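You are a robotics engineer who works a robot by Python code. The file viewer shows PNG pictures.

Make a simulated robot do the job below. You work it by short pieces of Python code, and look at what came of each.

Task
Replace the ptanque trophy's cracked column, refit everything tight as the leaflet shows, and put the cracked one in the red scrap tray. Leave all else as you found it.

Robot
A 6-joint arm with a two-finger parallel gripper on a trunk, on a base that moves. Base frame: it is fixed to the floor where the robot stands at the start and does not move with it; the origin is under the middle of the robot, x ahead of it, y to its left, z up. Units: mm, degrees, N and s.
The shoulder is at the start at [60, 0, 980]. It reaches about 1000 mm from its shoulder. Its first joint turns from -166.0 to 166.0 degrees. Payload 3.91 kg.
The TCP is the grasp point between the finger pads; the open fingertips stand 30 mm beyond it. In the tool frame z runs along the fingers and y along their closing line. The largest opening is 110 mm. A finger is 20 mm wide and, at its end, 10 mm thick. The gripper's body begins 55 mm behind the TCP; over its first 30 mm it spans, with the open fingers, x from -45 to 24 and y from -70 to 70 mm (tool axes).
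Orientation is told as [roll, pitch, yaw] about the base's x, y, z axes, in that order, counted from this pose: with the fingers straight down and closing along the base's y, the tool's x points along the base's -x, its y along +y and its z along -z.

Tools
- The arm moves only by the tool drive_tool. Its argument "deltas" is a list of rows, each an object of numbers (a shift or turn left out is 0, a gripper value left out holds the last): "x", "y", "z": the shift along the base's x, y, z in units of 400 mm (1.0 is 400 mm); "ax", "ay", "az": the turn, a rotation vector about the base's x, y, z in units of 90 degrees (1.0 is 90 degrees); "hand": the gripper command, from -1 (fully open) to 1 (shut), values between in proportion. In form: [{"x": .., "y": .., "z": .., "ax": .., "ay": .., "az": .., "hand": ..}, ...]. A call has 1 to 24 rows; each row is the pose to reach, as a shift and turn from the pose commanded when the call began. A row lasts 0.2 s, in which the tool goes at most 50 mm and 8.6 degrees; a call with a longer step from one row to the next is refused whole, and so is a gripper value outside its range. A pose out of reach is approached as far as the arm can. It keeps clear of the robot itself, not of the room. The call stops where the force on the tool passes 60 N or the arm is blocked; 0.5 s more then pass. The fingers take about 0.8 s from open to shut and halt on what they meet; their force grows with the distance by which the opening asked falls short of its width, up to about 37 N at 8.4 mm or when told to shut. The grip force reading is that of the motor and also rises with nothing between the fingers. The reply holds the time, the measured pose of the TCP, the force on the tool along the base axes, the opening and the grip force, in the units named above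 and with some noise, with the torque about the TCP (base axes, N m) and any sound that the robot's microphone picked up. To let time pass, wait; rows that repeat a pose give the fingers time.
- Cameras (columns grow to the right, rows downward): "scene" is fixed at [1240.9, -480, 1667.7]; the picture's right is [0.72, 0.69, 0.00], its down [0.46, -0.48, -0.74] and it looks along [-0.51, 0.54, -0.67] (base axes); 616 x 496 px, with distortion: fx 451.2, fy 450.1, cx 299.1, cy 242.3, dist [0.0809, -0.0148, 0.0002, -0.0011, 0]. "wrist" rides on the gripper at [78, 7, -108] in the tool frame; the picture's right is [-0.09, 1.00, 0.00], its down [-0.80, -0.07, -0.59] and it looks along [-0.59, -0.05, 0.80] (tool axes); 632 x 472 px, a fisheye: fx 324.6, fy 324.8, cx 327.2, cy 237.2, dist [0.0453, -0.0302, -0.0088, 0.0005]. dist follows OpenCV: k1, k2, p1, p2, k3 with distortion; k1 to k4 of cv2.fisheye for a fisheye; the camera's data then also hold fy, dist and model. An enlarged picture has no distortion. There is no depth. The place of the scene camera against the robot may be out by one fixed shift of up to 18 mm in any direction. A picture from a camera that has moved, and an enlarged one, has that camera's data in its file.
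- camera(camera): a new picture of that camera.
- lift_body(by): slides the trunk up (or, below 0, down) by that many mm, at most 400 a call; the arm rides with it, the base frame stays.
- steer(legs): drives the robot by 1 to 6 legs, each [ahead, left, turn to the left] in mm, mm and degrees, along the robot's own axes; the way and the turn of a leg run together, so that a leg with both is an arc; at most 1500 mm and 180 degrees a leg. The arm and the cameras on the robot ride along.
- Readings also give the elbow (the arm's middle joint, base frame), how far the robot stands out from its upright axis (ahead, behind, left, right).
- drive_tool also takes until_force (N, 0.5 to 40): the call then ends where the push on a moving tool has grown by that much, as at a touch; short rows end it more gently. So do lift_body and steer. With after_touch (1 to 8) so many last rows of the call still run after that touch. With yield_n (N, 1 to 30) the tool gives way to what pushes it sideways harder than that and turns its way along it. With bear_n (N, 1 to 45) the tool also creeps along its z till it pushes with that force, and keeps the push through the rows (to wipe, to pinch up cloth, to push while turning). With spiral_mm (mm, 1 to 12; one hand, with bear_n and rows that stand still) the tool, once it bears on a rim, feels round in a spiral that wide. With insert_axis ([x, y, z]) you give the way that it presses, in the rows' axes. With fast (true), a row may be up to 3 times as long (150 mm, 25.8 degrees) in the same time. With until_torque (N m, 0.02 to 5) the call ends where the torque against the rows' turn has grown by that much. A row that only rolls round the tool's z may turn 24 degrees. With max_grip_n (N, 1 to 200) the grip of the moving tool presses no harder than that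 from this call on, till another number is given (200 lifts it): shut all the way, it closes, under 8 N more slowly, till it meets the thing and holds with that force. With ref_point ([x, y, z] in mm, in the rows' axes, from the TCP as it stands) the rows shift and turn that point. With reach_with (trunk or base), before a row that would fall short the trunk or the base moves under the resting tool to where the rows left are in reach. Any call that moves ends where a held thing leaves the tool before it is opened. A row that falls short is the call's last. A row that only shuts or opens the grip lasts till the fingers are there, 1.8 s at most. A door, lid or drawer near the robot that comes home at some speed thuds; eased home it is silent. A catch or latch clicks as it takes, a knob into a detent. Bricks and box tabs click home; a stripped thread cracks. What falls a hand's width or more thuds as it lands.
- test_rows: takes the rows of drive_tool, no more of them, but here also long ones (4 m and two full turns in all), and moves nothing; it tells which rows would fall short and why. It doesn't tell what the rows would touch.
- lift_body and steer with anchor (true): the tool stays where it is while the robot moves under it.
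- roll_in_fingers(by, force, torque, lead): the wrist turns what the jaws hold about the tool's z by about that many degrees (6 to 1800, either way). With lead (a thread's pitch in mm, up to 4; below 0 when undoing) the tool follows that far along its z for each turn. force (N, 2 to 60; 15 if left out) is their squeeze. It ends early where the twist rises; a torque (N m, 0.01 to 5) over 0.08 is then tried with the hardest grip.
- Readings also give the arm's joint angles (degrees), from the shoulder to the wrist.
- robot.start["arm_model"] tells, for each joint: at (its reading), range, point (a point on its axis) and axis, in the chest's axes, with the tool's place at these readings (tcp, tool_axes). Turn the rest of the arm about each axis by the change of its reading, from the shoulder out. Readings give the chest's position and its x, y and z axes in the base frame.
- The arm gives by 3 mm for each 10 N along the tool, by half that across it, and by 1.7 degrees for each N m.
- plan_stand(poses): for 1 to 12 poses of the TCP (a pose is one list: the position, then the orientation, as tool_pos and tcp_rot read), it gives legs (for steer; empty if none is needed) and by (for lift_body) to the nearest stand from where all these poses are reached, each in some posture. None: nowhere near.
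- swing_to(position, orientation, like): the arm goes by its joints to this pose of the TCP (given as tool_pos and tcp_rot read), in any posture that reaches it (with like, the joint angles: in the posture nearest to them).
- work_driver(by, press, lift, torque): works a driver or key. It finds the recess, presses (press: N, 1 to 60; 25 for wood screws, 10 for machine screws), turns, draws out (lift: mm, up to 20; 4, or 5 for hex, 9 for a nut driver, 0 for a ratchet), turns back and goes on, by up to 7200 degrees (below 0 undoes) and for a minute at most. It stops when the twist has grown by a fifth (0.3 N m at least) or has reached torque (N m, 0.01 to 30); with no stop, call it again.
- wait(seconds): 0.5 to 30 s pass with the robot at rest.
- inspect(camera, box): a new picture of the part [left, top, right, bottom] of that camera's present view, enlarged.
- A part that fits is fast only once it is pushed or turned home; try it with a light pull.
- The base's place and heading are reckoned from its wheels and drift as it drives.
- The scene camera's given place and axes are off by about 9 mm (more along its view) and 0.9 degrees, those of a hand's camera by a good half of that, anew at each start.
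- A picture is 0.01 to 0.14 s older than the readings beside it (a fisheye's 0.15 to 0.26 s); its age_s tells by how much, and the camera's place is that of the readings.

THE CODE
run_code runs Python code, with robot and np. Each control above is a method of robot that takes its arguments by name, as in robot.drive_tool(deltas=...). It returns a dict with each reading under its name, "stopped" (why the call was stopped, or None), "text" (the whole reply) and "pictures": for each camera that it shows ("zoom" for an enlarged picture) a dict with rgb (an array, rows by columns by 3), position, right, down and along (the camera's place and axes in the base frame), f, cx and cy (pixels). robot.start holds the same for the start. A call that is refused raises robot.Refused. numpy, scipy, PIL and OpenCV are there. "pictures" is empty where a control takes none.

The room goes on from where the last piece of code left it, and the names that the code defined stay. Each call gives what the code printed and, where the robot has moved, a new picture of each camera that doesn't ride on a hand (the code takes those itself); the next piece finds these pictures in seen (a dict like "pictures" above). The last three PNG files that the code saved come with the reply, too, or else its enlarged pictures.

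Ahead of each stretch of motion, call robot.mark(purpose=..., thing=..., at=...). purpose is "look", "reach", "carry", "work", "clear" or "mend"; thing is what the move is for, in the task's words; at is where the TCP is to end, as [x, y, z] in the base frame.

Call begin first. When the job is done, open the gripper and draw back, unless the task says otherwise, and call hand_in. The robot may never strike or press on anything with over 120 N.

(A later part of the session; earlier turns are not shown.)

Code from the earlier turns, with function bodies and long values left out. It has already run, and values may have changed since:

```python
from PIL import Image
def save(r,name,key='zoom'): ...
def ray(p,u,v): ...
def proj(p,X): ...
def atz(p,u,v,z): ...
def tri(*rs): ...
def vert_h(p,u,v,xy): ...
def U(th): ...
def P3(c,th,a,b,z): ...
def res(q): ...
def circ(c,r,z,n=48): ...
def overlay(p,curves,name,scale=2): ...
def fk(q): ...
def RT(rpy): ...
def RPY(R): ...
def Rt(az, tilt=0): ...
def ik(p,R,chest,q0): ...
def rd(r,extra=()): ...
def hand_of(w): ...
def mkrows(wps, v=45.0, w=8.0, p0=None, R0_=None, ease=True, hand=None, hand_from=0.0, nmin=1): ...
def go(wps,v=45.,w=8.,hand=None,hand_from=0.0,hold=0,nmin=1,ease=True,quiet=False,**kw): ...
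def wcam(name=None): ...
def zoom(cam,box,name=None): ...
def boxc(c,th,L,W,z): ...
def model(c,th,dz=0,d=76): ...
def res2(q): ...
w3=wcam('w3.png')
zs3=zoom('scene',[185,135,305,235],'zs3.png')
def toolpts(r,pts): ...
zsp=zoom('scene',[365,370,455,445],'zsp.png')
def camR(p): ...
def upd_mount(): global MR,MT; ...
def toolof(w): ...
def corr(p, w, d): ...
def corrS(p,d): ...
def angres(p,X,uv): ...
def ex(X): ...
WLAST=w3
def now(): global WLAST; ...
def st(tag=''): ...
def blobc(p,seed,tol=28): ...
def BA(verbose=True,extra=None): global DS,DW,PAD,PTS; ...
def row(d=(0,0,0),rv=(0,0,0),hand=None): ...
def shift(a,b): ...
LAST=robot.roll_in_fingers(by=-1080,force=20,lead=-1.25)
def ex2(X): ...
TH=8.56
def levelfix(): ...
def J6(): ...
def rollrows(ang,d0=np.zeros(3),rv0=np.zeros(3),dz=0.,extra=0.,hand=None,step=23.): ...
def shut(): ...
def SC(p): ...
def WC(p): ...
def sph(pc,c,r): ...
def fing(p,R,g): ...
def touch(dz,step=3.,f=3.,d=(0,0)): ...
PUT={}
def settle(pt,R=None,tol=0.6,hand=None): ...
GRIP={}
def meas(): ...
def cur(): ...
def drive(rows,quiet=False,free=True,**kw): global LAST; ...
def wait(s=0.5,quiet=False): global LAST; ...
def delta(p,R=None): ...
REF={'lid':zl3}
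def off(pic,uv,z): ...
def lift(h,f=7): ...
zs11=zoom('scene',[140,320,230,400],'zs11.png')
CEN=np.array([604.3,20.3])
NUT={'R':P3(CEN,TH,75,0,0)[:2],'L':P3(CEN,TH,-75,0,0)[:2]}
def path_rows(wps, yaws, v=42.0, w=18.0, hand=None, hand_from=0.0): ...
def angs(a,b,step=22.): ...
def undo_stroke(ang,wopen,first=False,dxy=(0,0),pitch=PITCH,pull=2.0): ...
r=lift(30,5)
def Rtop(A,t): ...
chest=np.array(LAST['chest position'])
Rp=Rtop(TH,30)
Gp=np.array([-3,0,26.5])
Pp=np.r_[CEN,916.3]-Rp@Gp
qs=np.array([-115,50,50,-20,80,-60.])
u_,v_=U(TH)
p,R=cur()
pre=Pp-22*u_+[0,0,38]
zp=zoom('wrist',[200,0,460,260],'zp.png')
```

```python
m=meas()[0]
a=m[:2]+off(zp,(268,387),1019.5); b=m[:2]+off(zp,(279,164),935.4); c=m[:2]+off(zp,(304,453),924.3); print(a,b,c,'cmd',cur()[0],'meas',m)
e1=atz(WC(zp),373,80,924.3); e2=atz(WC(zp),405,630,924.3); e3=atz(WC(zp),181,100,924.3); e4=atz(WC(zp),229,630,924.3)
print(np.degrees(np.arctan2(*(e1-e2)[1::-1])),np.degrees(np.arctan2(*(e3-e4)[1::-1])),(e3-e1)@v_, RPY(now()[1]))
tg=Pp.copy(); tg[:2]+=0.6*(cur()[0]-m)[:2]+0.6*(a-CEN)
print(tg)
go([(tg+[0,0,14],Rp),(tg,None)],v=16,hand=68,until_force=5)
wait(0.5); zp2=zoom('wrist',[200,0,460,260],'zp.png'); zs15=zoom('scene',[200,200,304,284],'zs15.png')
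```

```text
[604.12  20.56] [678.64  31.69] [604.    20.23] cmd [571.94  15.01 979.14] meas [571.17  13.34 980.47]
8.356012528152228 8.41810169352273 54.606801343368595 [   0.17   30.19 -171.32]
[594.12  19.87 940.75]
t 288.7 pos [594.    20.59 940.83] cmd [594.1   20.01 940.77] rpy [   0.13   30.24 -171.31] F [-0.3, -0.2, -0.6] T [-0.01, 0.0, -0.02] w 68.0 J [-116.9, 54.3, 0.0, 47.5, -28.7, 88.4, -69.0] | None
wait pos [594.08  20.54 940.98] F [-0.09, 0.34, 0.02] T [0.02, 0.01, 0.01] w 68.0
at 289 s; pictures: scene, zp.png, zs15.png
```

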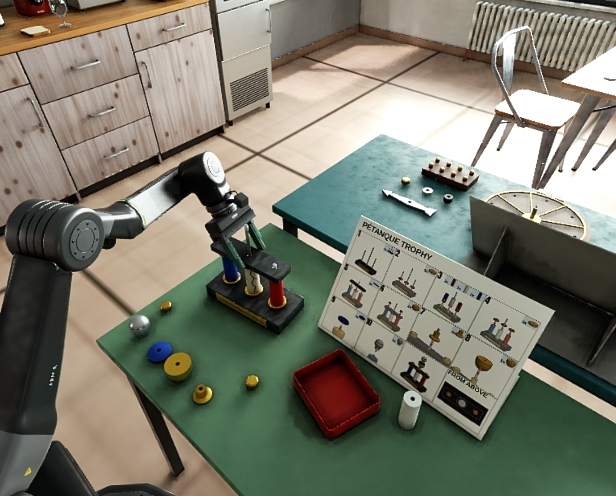

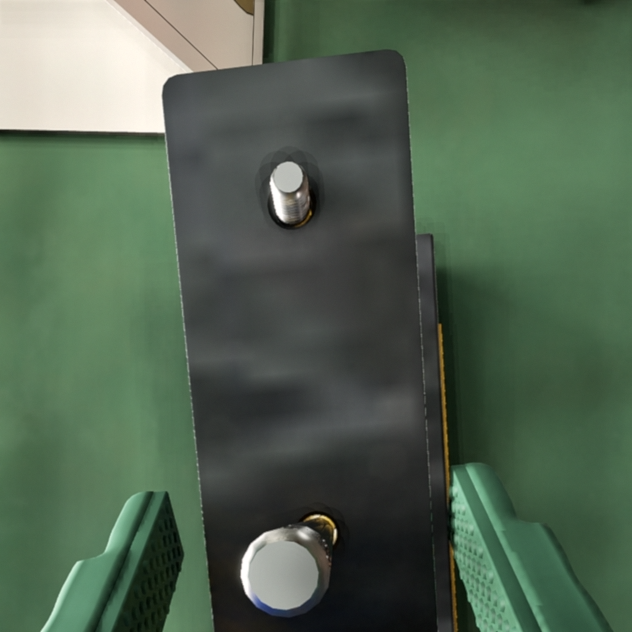

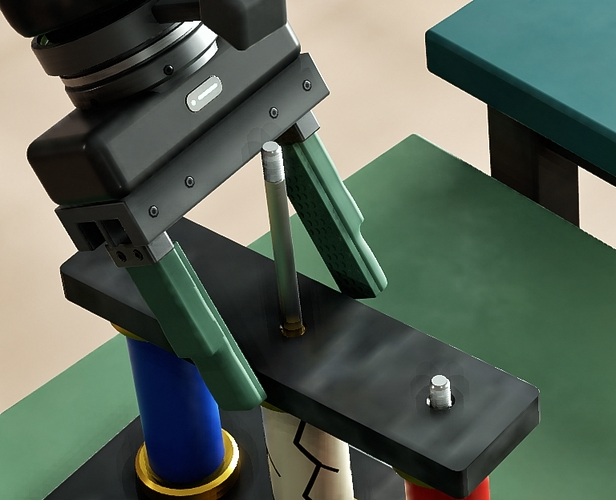

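```python
m=meas()[0]
a=m[:2]+off(zp2,(282,576),1019.5); b=m[:2]+off(zp2,(288,177),935.4); print(a,b)
gw=m+now()[1]@Gp; print('G',gw)
d=np.r_[(a-gw[:2])*0.8,0]; print(d)
drive([row(d,rv=(0,0,-0.2),hand=62)]*2,quiet=True)
drive([row(hand=0)],max_grip_n=200,quiet=True); wait(0.5); GRIP['plate']=cur()
zp3=zoom('wrist',[200,0,460,260],'zp3.png')
robot.mark(purpose='carry',thing="trophy's top plate (set aside on the table)",at=[612,-120,793])
drive([row((0,0,z)) for z in (2,5,9,14,20,27,35)],until_force=14); wait(0.5)
zp4=zoom('wrist',[200,0,460,260],'zp4.png'); zs15=zoom('scene',[195,190,315,290],'zs15.png')
```

```text
[603.95  20.7 ] [678.29  31.94]
G [604.68  22.11 916.56]
[-0.59 -1.12  0.  ]
wait pos [592.6   20.03 940.94] F [0.32, -2.06, 0.27] T [0.04, 0.02, 0.0] w 55.1
t 293.7 pos [593.27  19.63 975.49] cmd [593.51  18.89 975.77] rpy [   0.38   30.1  -171.28] F [0.4, 0.5, -4.4] T [-0.03, 0.06, -0.02] w 55.1 J [-117.0, 53.0, 0.0, 44.1, -28.4, 92.6, -71.1] | None
wait pos [593.39  19.62 975.39] F [0.27, -0.89, -4.34] T [-0.04, 0.04, -0.02] w 55.1
at 294 s; pictures: scene, zp3.png, zp4.png, zs15.png
```

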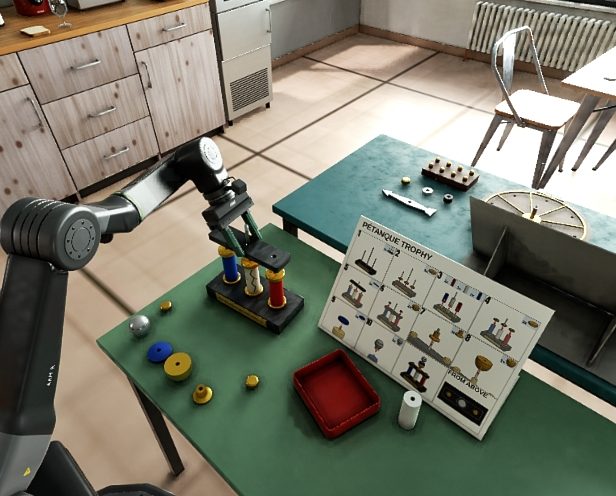

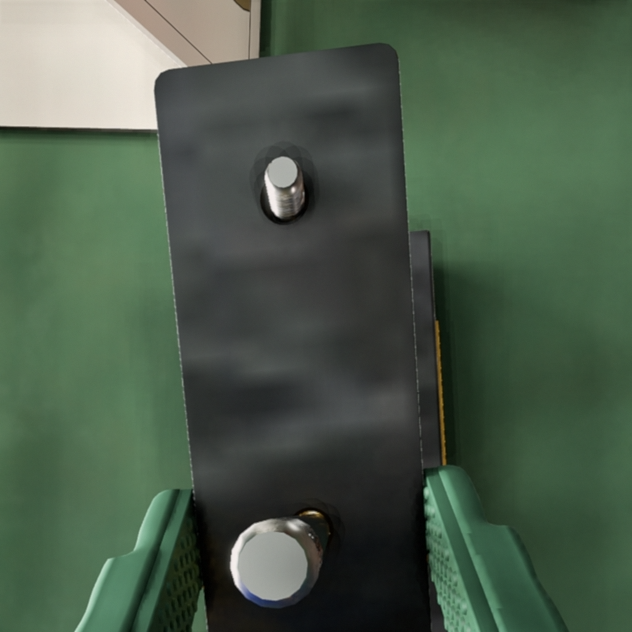

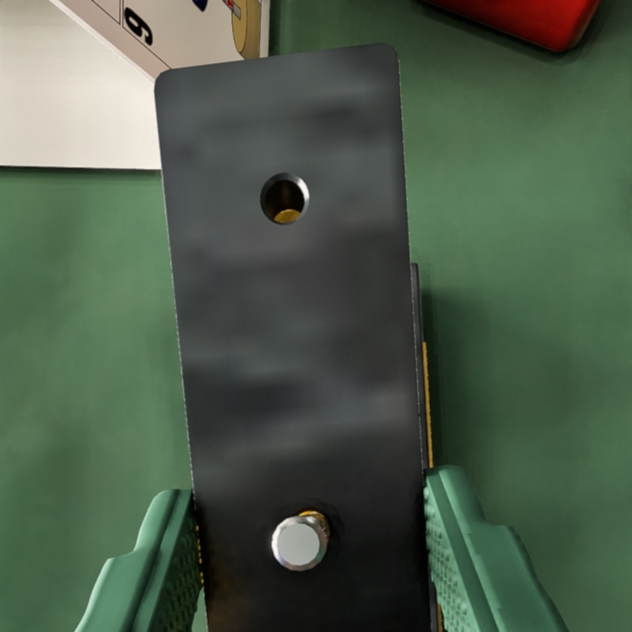

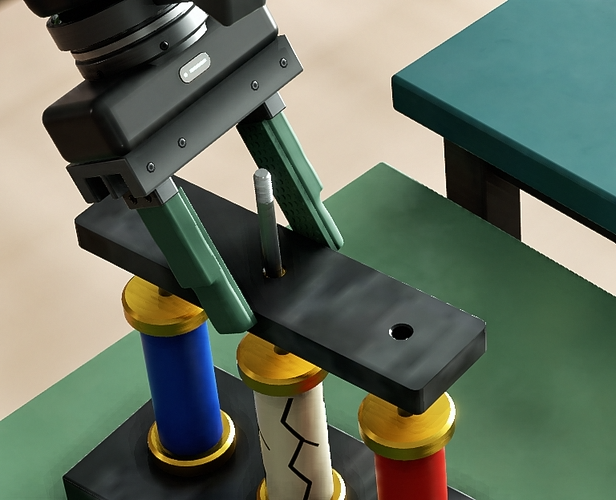

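```python
r=lift(89,6); assert r['stopped'] is None
REF['plate']=zoom('wrist',[200,0,460,260],'zp5.png')
p,R=cur(); q=np.array([p[0]+16,-124.,0])
go([(p+[4,-45,0],None),(q+[-2,22,1000],None),(q+[0,0,900],None),(q+[0,0,805],None)],v=38)
touch(-20,step=2.5,f=6)
zs16=zoom('scene',[130,270,290,400],'zs16.png')
```

```text
t 298.4 pos [ 592.15   20.48 1065.2 ] cmd [ 593.51   18.89 1064.77] rpy [   0.36   30.07 -171.23] F [-0.5, -0.4, -4.1] T [0.0, 0.06, -0.03] w 55.1 J [-116.9, 52.1, 0.0, 31.7, -29.4, 104.2, -77.8] | None
t 301.1 pos [ 610.06 -124.18  804.79] cmd [ 609.51 -124.    805.  ] rpy [   0.33   30.09 -171.34] F [-0.9, -0.1, -4.8] T [0.02, 0.04, -0.03] w 55.1 J [-122.0, 47.6, 0.0, 86.8, -31.4, 62.1, -48.3] | None
t 303.1 pos [ 609.16 -122.94  792.09] cmd [ 609.51 -124.    792.09] rpy [   0.29   30.12 -171.33] F [-0.4, 0.9, -3.7] T [0.02, 0.14, 0.02] w 55.1 J [-122.0, 49.0, 0.0, 86.9, -31.9, 60.9, -47.3] | stopped in row 8: the force on the tool changed by as much as was asked; the commanded pose now lies on the row's line, as far along as the tool got
at 303 s; pictures: scene, zp5.png, zs16.png
```

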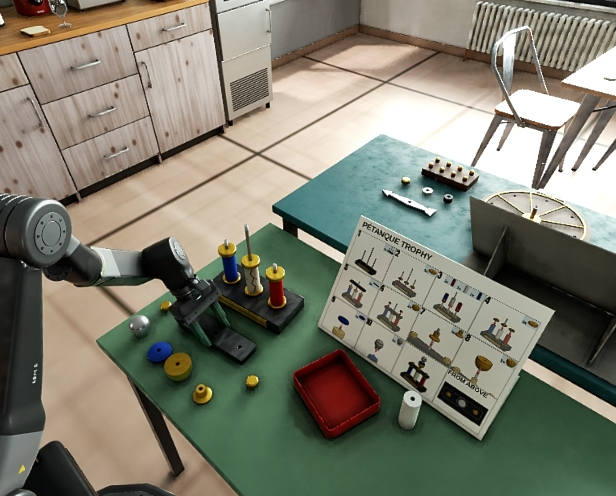

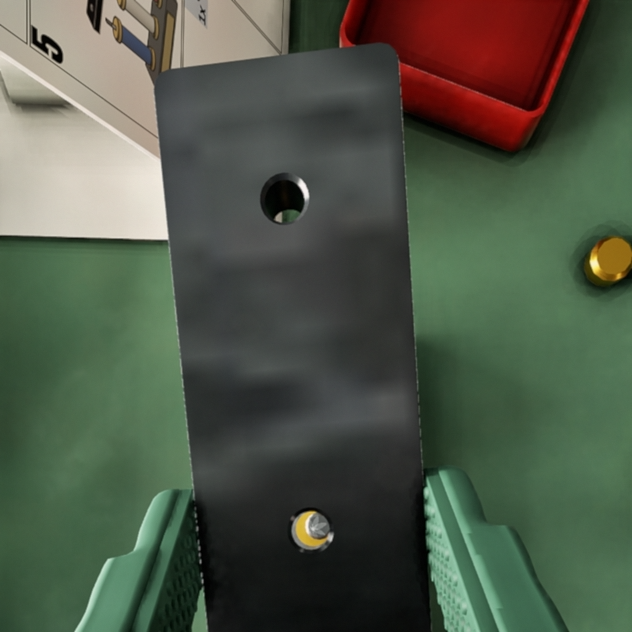

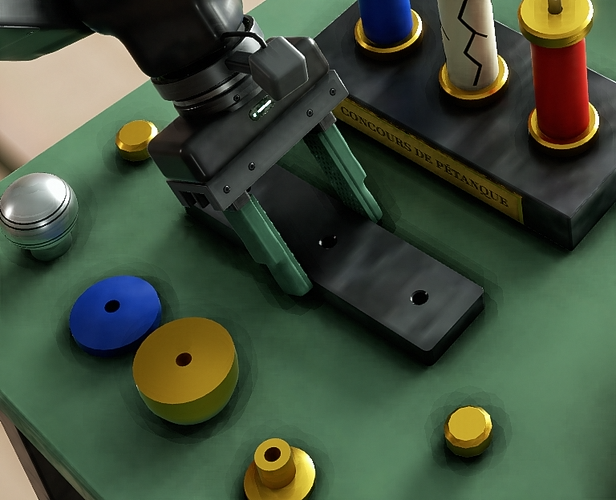

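```python
PUT['plate']=cur()
robot.mark(purpose='clear',thing="trophy's top plate",at=[600,-125,860])
drive([row((0,0,-0.8)),row((0,0,-0.8),hand=76)])
zs17=zoom('scene',[212,220,302,310],'zs17.png')
overlay(SC(zs17),[circ(CEN,23,908),circ(CEN,23,900),circ(CEN,23,803),circ(CEN,18,806),circ(NUT['R'],23,908),circ(NUT['R'],23,900),circ(CEN,4.6,908)],'ov.png')
sp=PTS['spare']
overlay(SC(zsp),[circ(sp,18,sp[2]),circ(sp,18,759.5),circ(sp,4.6,sp[2])],'ov2.png')
```

```text
t 304.0 pos [ 609.57 -123.37  791.73] cmd [ 609.51 -124.    791.29] rpy [   0.31   30.14 -171.26] F [0.4, -0.4, -0.1] T [-0.01, 0.01, 0.0] w 75.5 J [-122.0, 49.0, 0.0, 87.1, -32.0, 60.7, -47.3] | None
at 304 s; pictures: scene, zs17.png, ov.png, ov2.png
```

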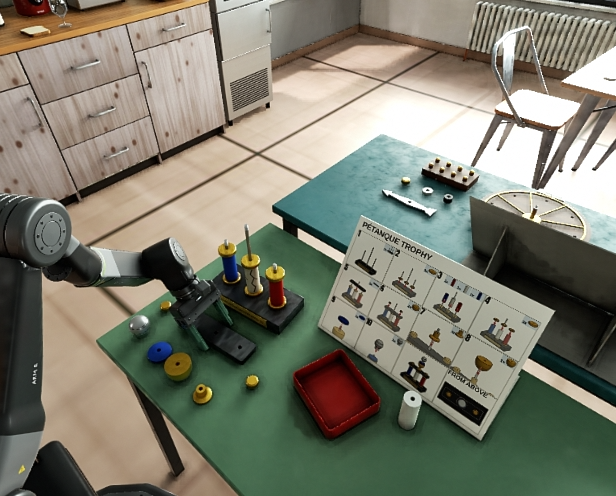

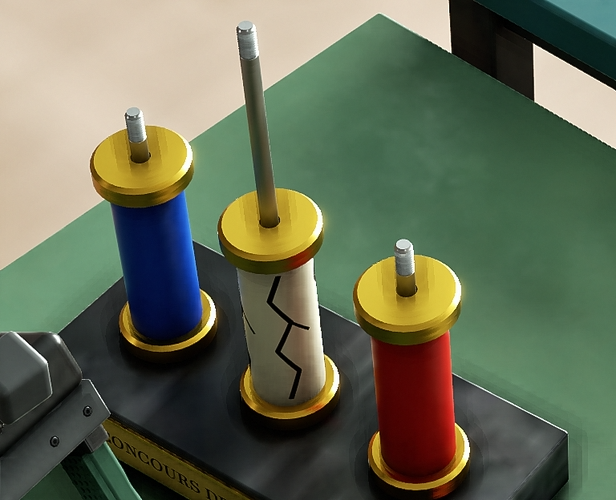

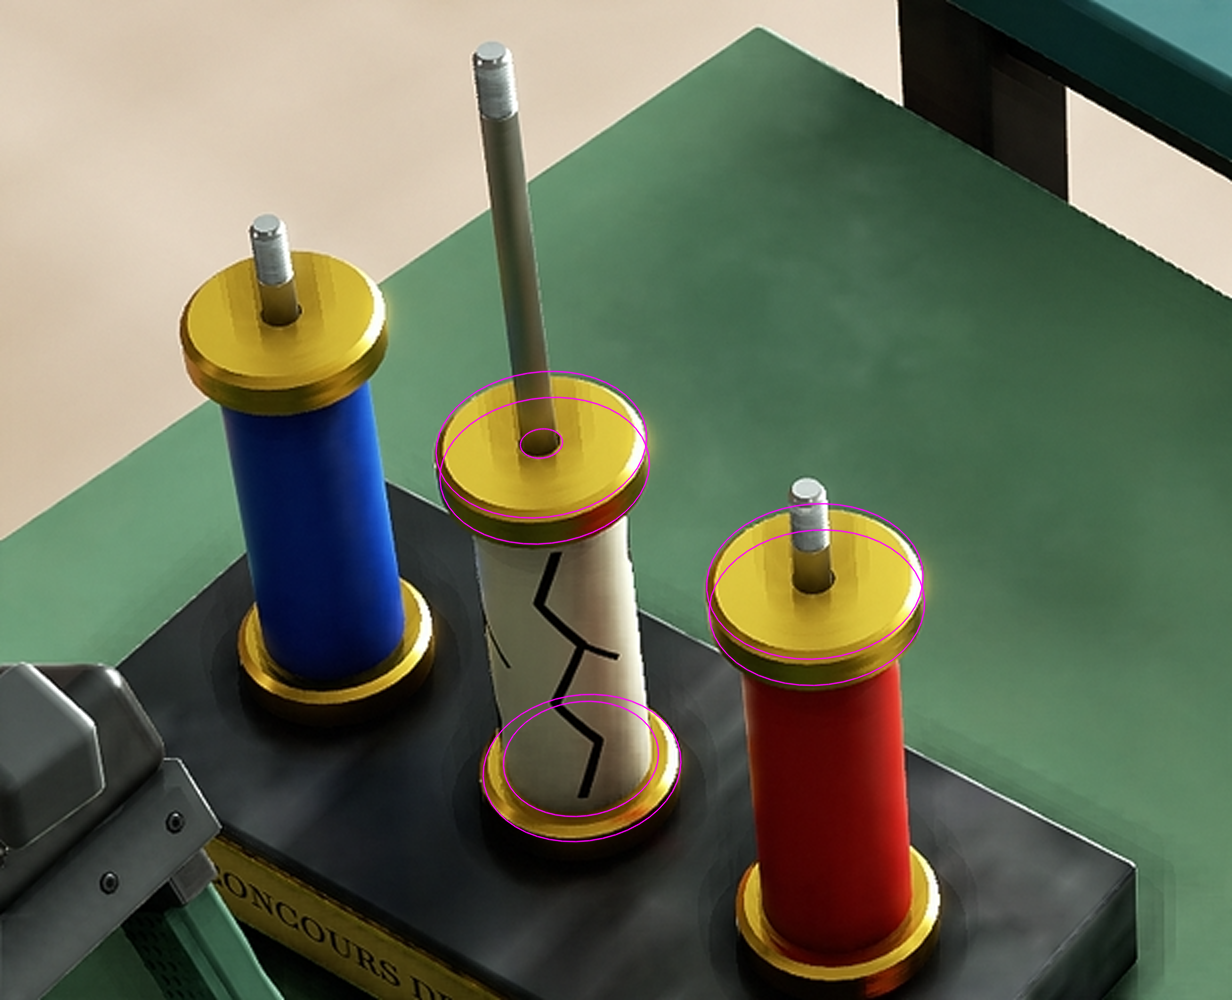

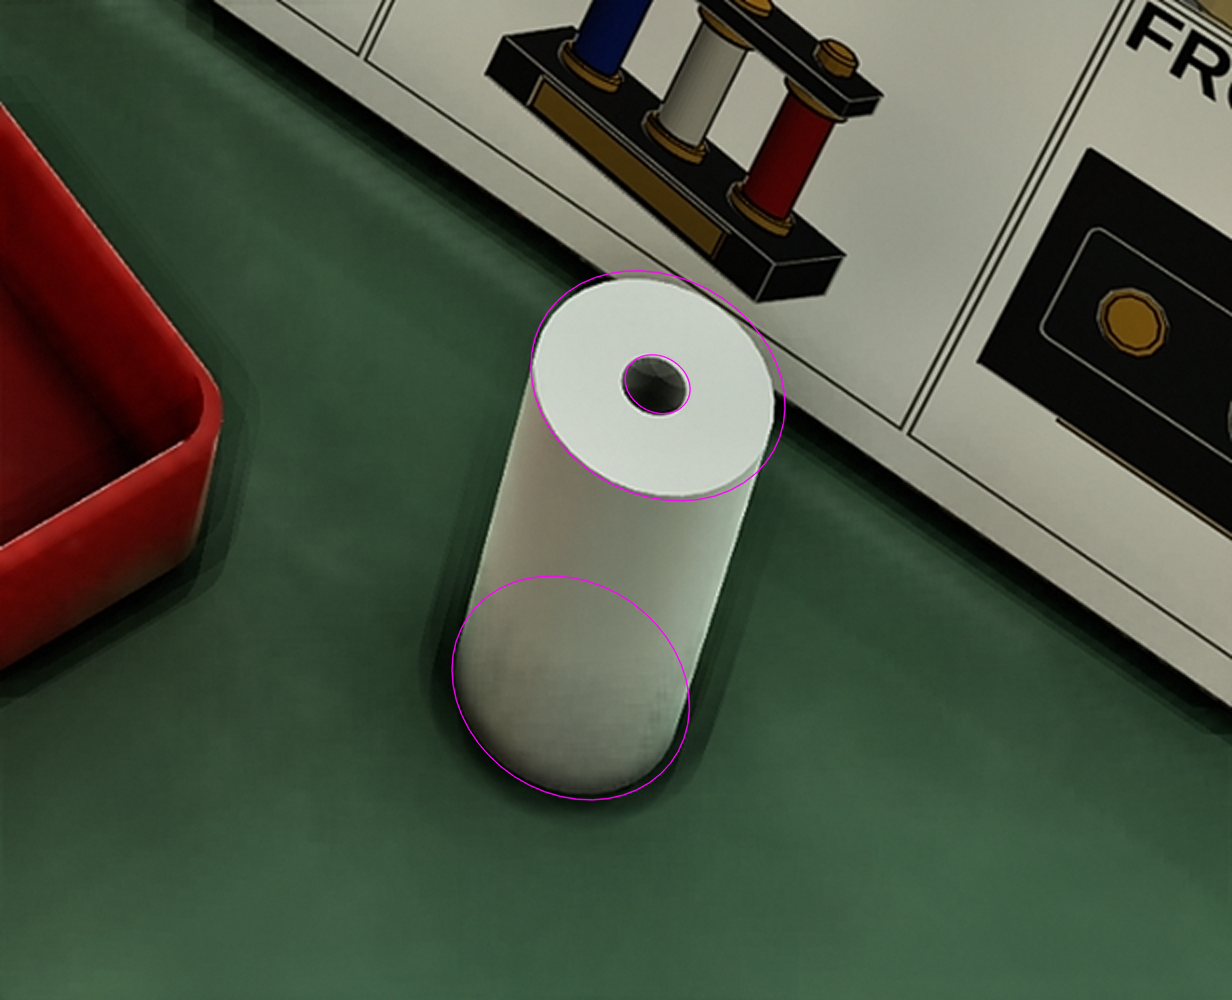

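```python
CEN=np.array([604.1,20.5])
AC=88.; Rc=Rtop(AC,30); ac=U(AC)[0]
Pc=np.r_[CEN,898.3]-3.5*ac-Rc@np.array([-10,0,30]); print(Pc)
robot.mark(purpose='reach',thing="cap on the cracked column",at=Pc.round(1).tolist())
p,R=cur()
wps=[(p+[-8,0,55],None),((600,-110,940),Rtop(45,30)),(Pc-65*ac+[0,0,50],Rtop(80,30)),(Pc-25*ac+[0,0,28],Rc)]
print(robot.test_rows(deltas=mkrows(wps))['text'])
go(wps,hand=59,hand_from=0.3)
wait(0.5,True); Image.fromarray(WLAST['rgb']).save('w.png')
zq=zoom('wrist',[190,60,470,340],'zq.png')
```

```text
[603.76  10.67 929.28]
every row is in reach
t 307.1 pos [603.14 -13.69 958.82] cmd [602.94 -14.19 957.59] rpy [ -0.16  29.92 -92.06] F [-0.2, 0.1, 0.1] T [0.02, -0.02, 0.0] w 58.9 J [-112.6, 34.0, 0.0, 78.9, -17.9, 40.6, -145.2] | None
at 308 s; pictures: scene, w.png, zq.png
```

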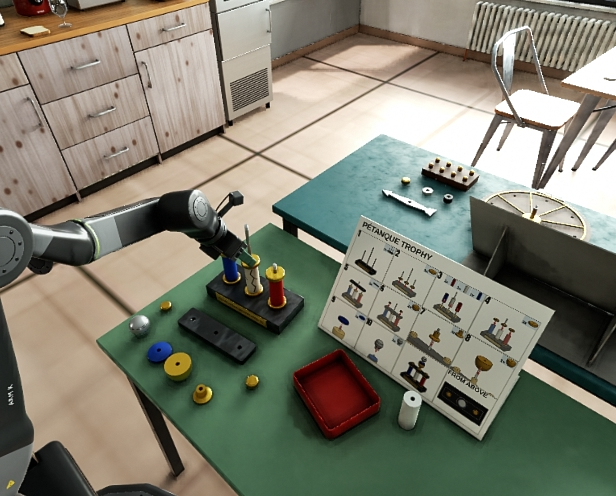

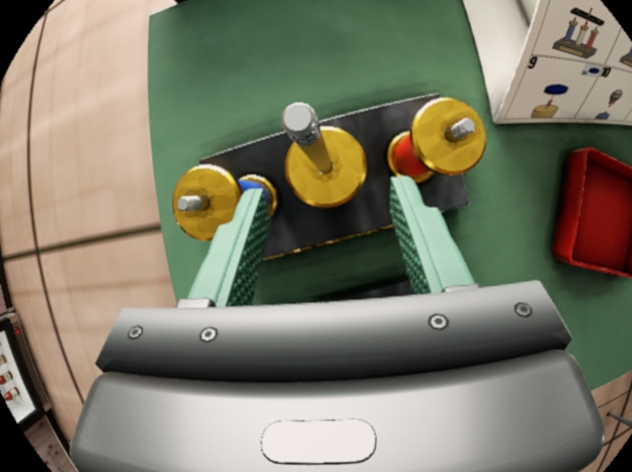

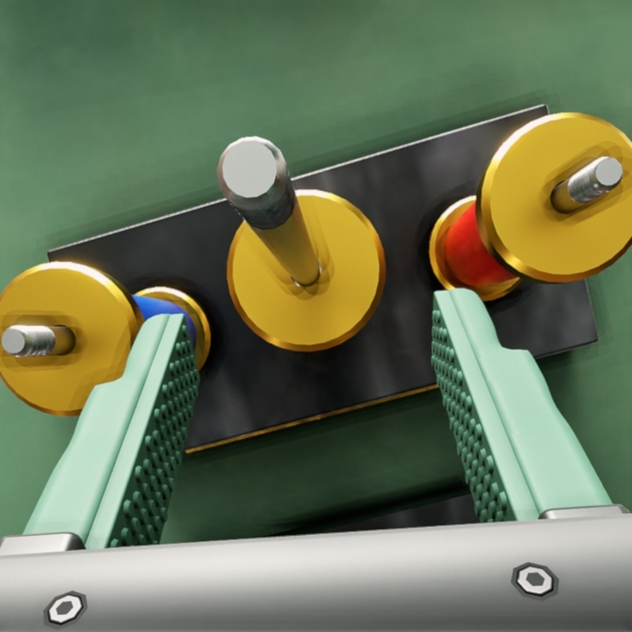

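```python
m=meas()[0]
a=m[:2]+off(zq,(249,167),1019.5); b=m[:2]+off(zq,(306,271),907); print(a,b,'cmd',cur()[0],'meas',m)
tg=Pc.copy(); tg[:2]+=0.5*(cur()[0]-m)[:2]+0.7*((a+b)/2-CEN); tg[2]+=0.5*(cur()[0]-m)[2]
go([(tg+[0,0,8],Rc),(tg,None)],v=14,until_force=4)
wait(0.5); zq2=zoom('wrist',[230,120,430,320],'zq.png'); zs18=zoom('scene',[215,225,295,290],'zs18.png')
p,R=meas(); overlay(SC(zs18),fing(p,R,60.4)+[circ(CEN,23,899),circ(CEN,23,906)],'ov.png')
print(p+R@[-10,0,30])
```

```text
[603.01  20.34] [603.18  20.84] cmd [602.94 -14.19 957.59] meas [603.34 -13.67 958.92]
t 309.7 pos [604.19  12.13 929.16] cmd [603.12  10.8  928.73] rpy [ -0.2   30.02 -92.15] F [-0.2, -0.4, 0.1] T [0.0, 0.01, 0.02] w 58.9 J [-111.6, 38.7, 0.0, 76.3, -18.2, 38.2, -145.3] | None
wait pos [604.18  12.19 929.16] F [-0.43, 0.04, 0.1] T [0.0, 0.02, 0.02] w 58.9
[604.31  18.54 898.18]
at 310 s; pictures: scene, zq.png, zs18.png, ov.png
```

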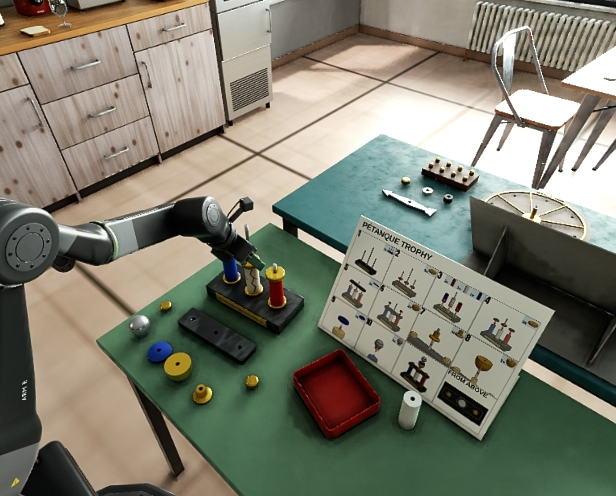

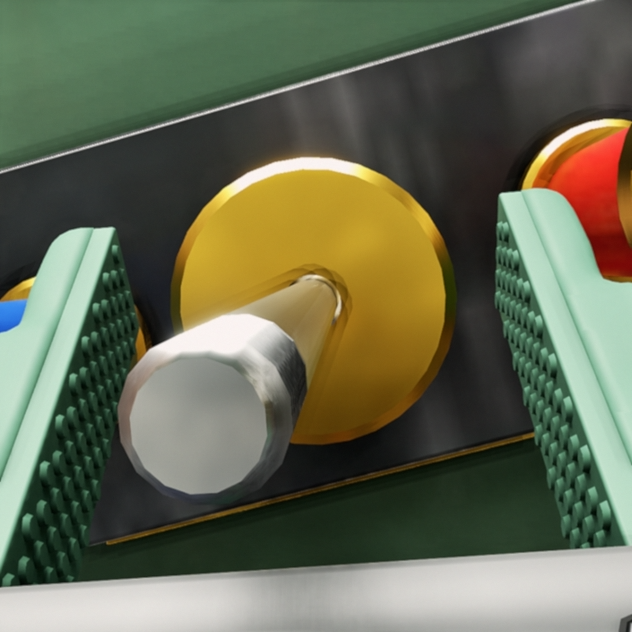

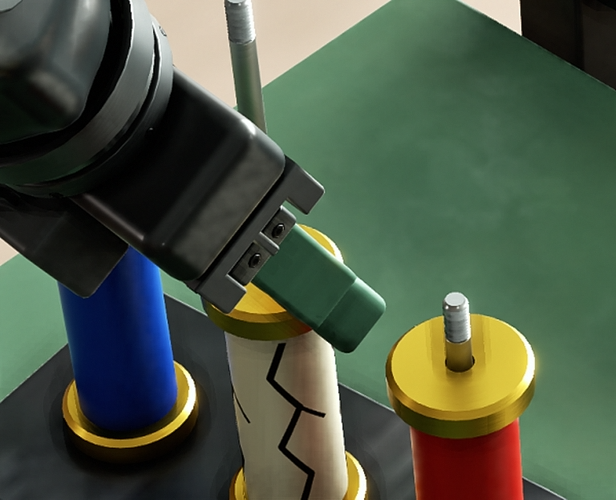

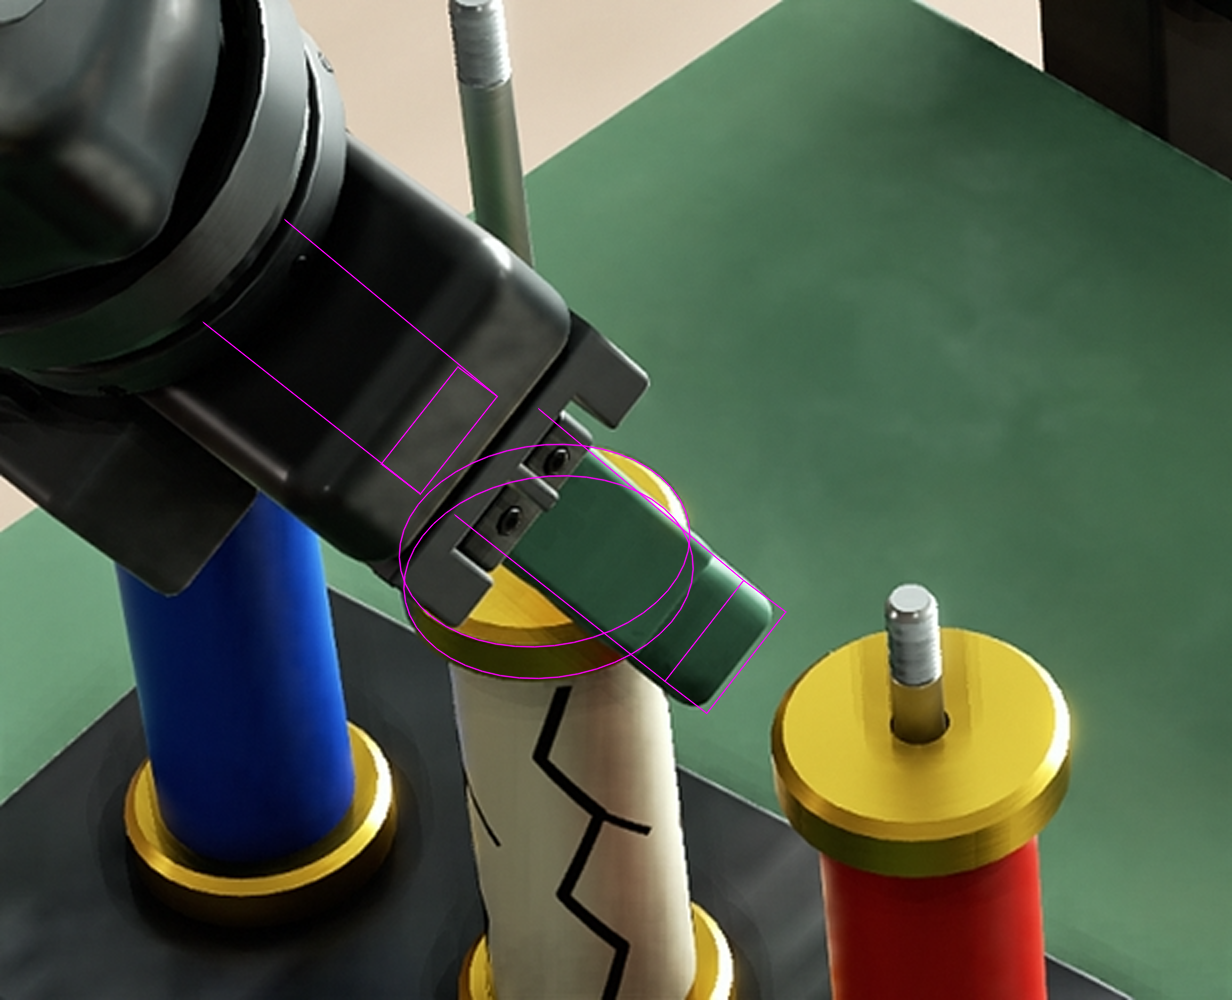

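```python
m,Rm=meas(); corner=m+Rm@[-10,0,30]
a=m[:2]+off(zq2,(199,424),1019.5); b=m[:2]+off(zq2,(313,300),907); print(a,b,corner)
d=np.r_[(b-3.8*ac[:2]-corner[:2])*0.8,0]; print(d)
drive([row(d,hand=54)]*2,quiet=True)
drive([row(hand=0)],max_grip_n=22,quiet=True); wait(0.5); GRIP['cap']=cur()
zq3=zoom('wrist',[230,120,430,320],'zq3.png')
robot.mark(purpose='carry',thing="cap of the cracked column (set aside on the table)",at=[788,-62,792])
r=lift(40,4); wait(0.5)
zq4=zoom('wrist',[230,120,430,320],'zq4.png')
```

```text
[604.31  20.92] [604.52  21.88] [604.31  18.54 898.18]
[ 0.06 -0.36  0.  ]
wait pos [602.88  10.86 929.08] F [0.1, 0.04, -0.25] T [0.0, 0.01, 0.0] w 45.7
t 314.8 pos [603.74  11.91 969.38] cmd [603.29  10.73 968.86] rpy [  0.13  29.71 -92.04] F [-1.3, -0.6, 0.5] T [0.0, 0.01, -0.02] w 45.7 J [-111.7, 36.3, 0.0, 72.9, -16.3, 44.2, -147.9] | None
wait pos [603.77  11.92 969.38] F [0.15, -1.06, -0.07] T [0.0, -0.03, -0.01] w 45.7
at 315 s; pictures: scene, zq3.png, zq4.png
```

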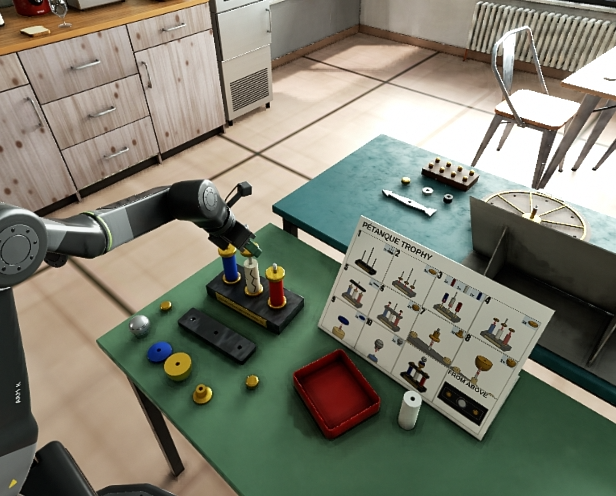

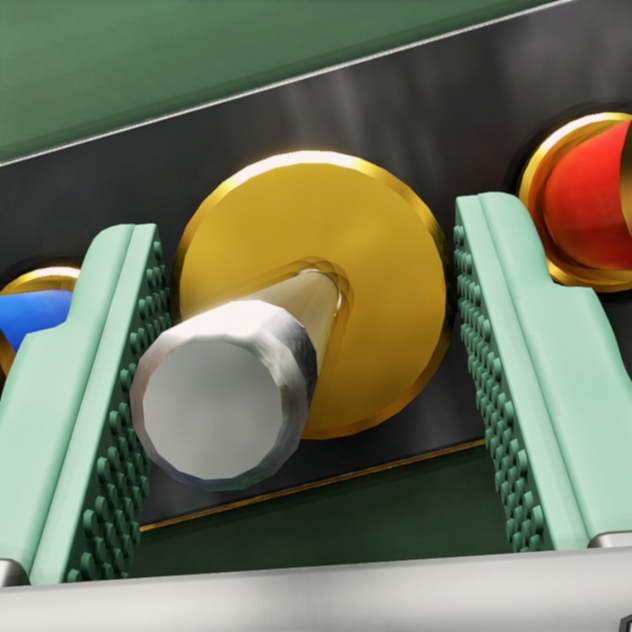

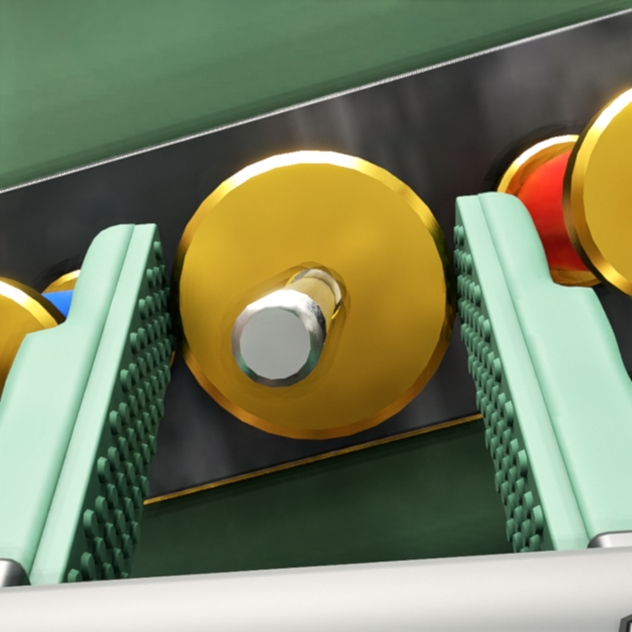

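```python
r=lift(95,4); assert r['stopped'] is None
REF['cap']=zoom('wrist',[230,120,430,320],'zq5.png')
Rk=Rtop(65,30); q=np.array([786.,-66,0])
wps=[((640,-25,1062),Rtop(84,30)),((750,-62,970),Rtop(72,30)),(q+[0,0,870],Rk),(q+[0,0,803],None)]
print(robot.test_rows(deltas=mkrows(wps))['text'])
go(wps,v=40)
touch(-18,step=2.5,f=2.5)
zq6=zoom('wrist',[230,120,430,320],'zq6.png')
```

```text
t 319.8 pos [ 603.      9.16 1063.19] cmd [ 603.23   10.42 1063.72] rpy [  0.16  29.72 -92.04] F [-0.3, -0.1, 0.2] T [0.01, -0.01, 0.04] w 45.7 J [-111.9, 32.3, 0.0, 63.0, -13.5, 57.6, -152.2] | None
every row is in reach
t 322.5 pos [784.37 -66.06 801.9 ] cmd [785.67 -66.01 802.78] rpy [  -0.04   30.15 -115.1 ] F [0.4, 0.3, -0.6] T [0.0, -0.01, -0.02] w 45.7 J [-93.9, 42.1, 0.0, 103.7, -63.2, 15.3, -92.7] | None
t 324.5 pos [785.5  -65.95 791.82] cmd [785.67 -66.01 791.82] rpy [  -0.18   30.02 -115.12] F [-0.2, -0.9, -0.6] T [-0.02, 0.0, 0.05] w 45.7 J [-93.0, 43.3, 0.0, 104.1, -68.8, 14.2, -87.7] | stopped in row 7: the force on the tool changed by as much as was asked; the commanded pose now lies on the row's line, as far along as the tool got
at 324 s; pictures: scene, zq5.png, zq6.png
```

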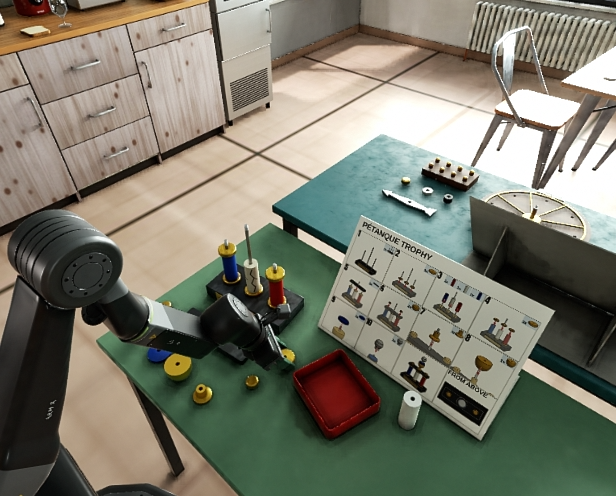

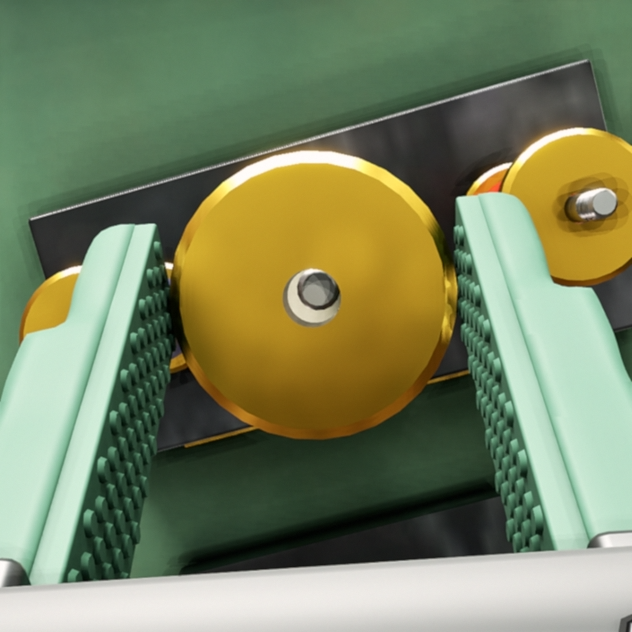

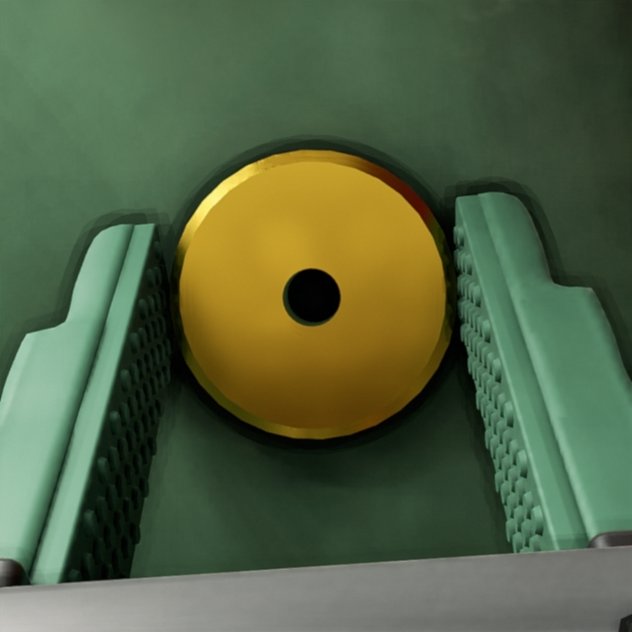

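```python
zs19=zoom('scene',[190,290,320,400],'zs19.png')
def camcube(w,f0,f1,h):
    c=corr(w,w,DW); o=c['position']; cs=[]
    for f in (f0,f1): cs.append(np.array([o+f*c['along']+h*(a*c['right']+b*c['down']) for a,b in [(-1,-1),(1,-1),(1,1),(-1,1),(-1,-1)]]))
    return cs
overlay(SC(zs3),camcube(w3,0,-25,14),'ov.png')
overlay(SC(zs11),[],'ov2.png',1)
```

```text
at 324 s; pictures: zs19.png, ov.png, ov2.png
```

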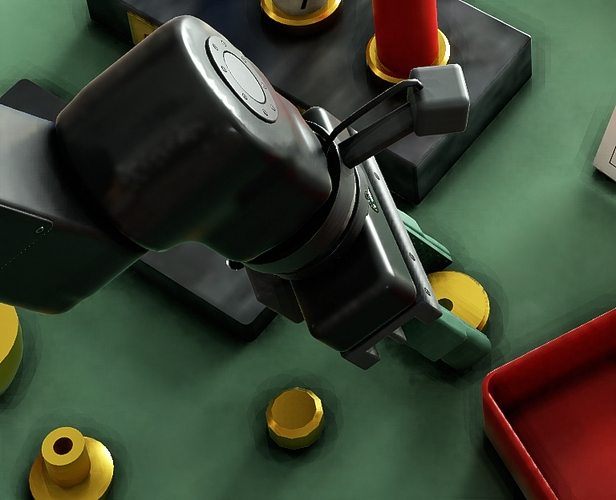

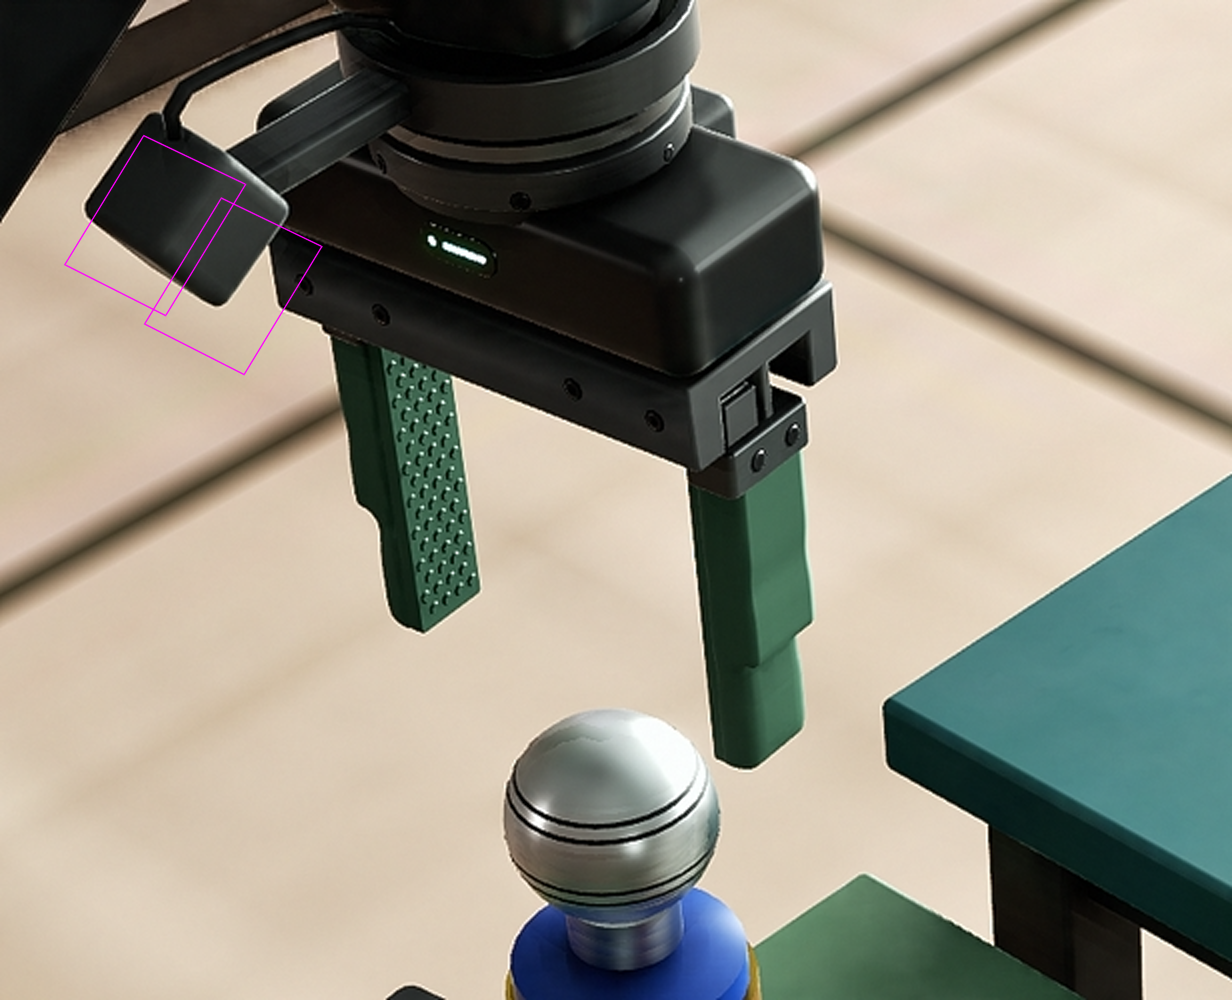

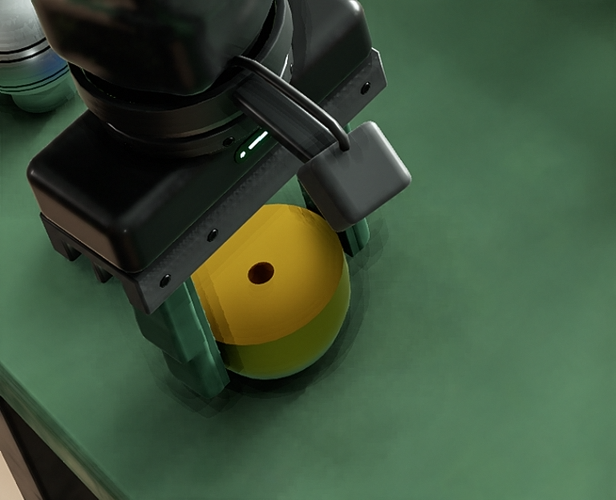

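```python
PUT['cap']=cur()
robot.mark(purpose='clear',thing="cap of the cracked column",at=[786,-66,850])
drive([row(hand=58)],quiet=True)
Pk=np.r_[CEN,873.5]-4.5*ac-Rc@np.array([-10,0,30]); print(Pk)
robot.mark(purpose='reach',thing="cracked column",at=Pk.round(1).tolist())
p,R=cur()
wps=[(p+[0,0,45],None),((735,-85,905),Rtop(72,30)),((635,-70,935),Rtop(85,30)),(Pk-45*ac+[0,0,28],Rc),(Pk-12*ac+[0,0,14],None)]
go(wps,hand=50,hand_from=0.4)
wait(0.5,True); zk=zoom('wrist',[190,60,470,340],'zk.png')
```

```text
[603.72   9.67 904.48]
t 327.8 pos [603.99  -3.   915.89] cmd [603.44  -2.46 917.96] rpy [ -0.08  30.2  -91.84] F [0.6, 0.0, 0.9] T [-0.02, 0.02, 0.03] w 49.8 J [-112.1, 38.0, 0.0, 80.5, -20.1, 34.8, -143.0] | None
at 328 s; pictures: scene, zk.png
```

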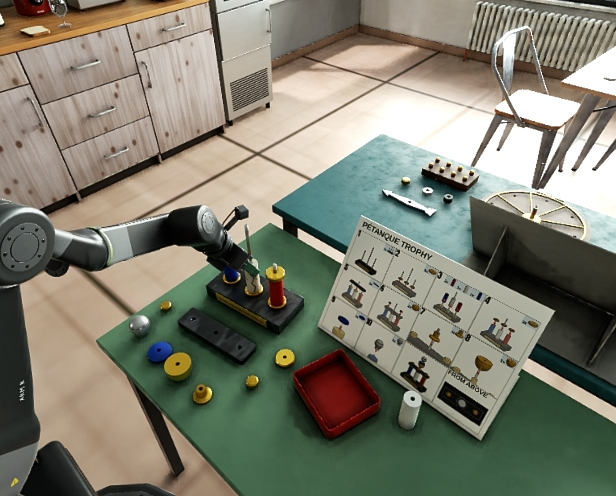

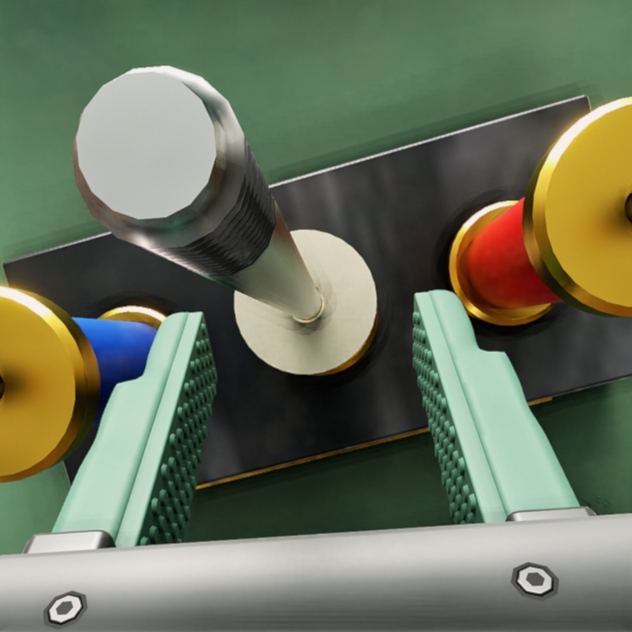

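```python
m,Rm=meas()
b=m[:2]+off(zk,(306,302),897); print(b, vert_h(WC(zk),147,144,now()[0][:2]+b-m[:2]), WC(zk)['position'])
tg=Pk.copy(); tg[:2]+=0.5*(cur()[0]-m)[:2]+0.7*(b-CEN); tg[2]+=0.5*(cur()[0]-m)[2]+0.5
go([(tg,Rc)],v=7,until_force=3,hand=45)
wait(0.5); zk2=zoom('wrist',[230,120,430,320],'zk2.png')
```

```text
[604.29  20.83] (array([ 603.51,   19.52, 1018.64]), np.float64(0.5962114499857174)) [ 610.82   10.35 1046.06]
t 329.5 pos [604.26   9.53 906.09] cmd [603.72  10.05 906.01] rpy [  0.03  30.16 -91.8 ] F [0.3, 0.0, 1.0] T [-0.01, 0.0, 0.01] w 44.7 J [-111.6, 40.2, 0.0, 78.5, -19.9, 34.6, -143.6] | None
wait pos [604.12   9.3  906.09] F [0.37, -0.12, 0.51] T [0.0, -0.02, 0.01] w 44.7
at 330 s; pictures: scene, zk2.png
```

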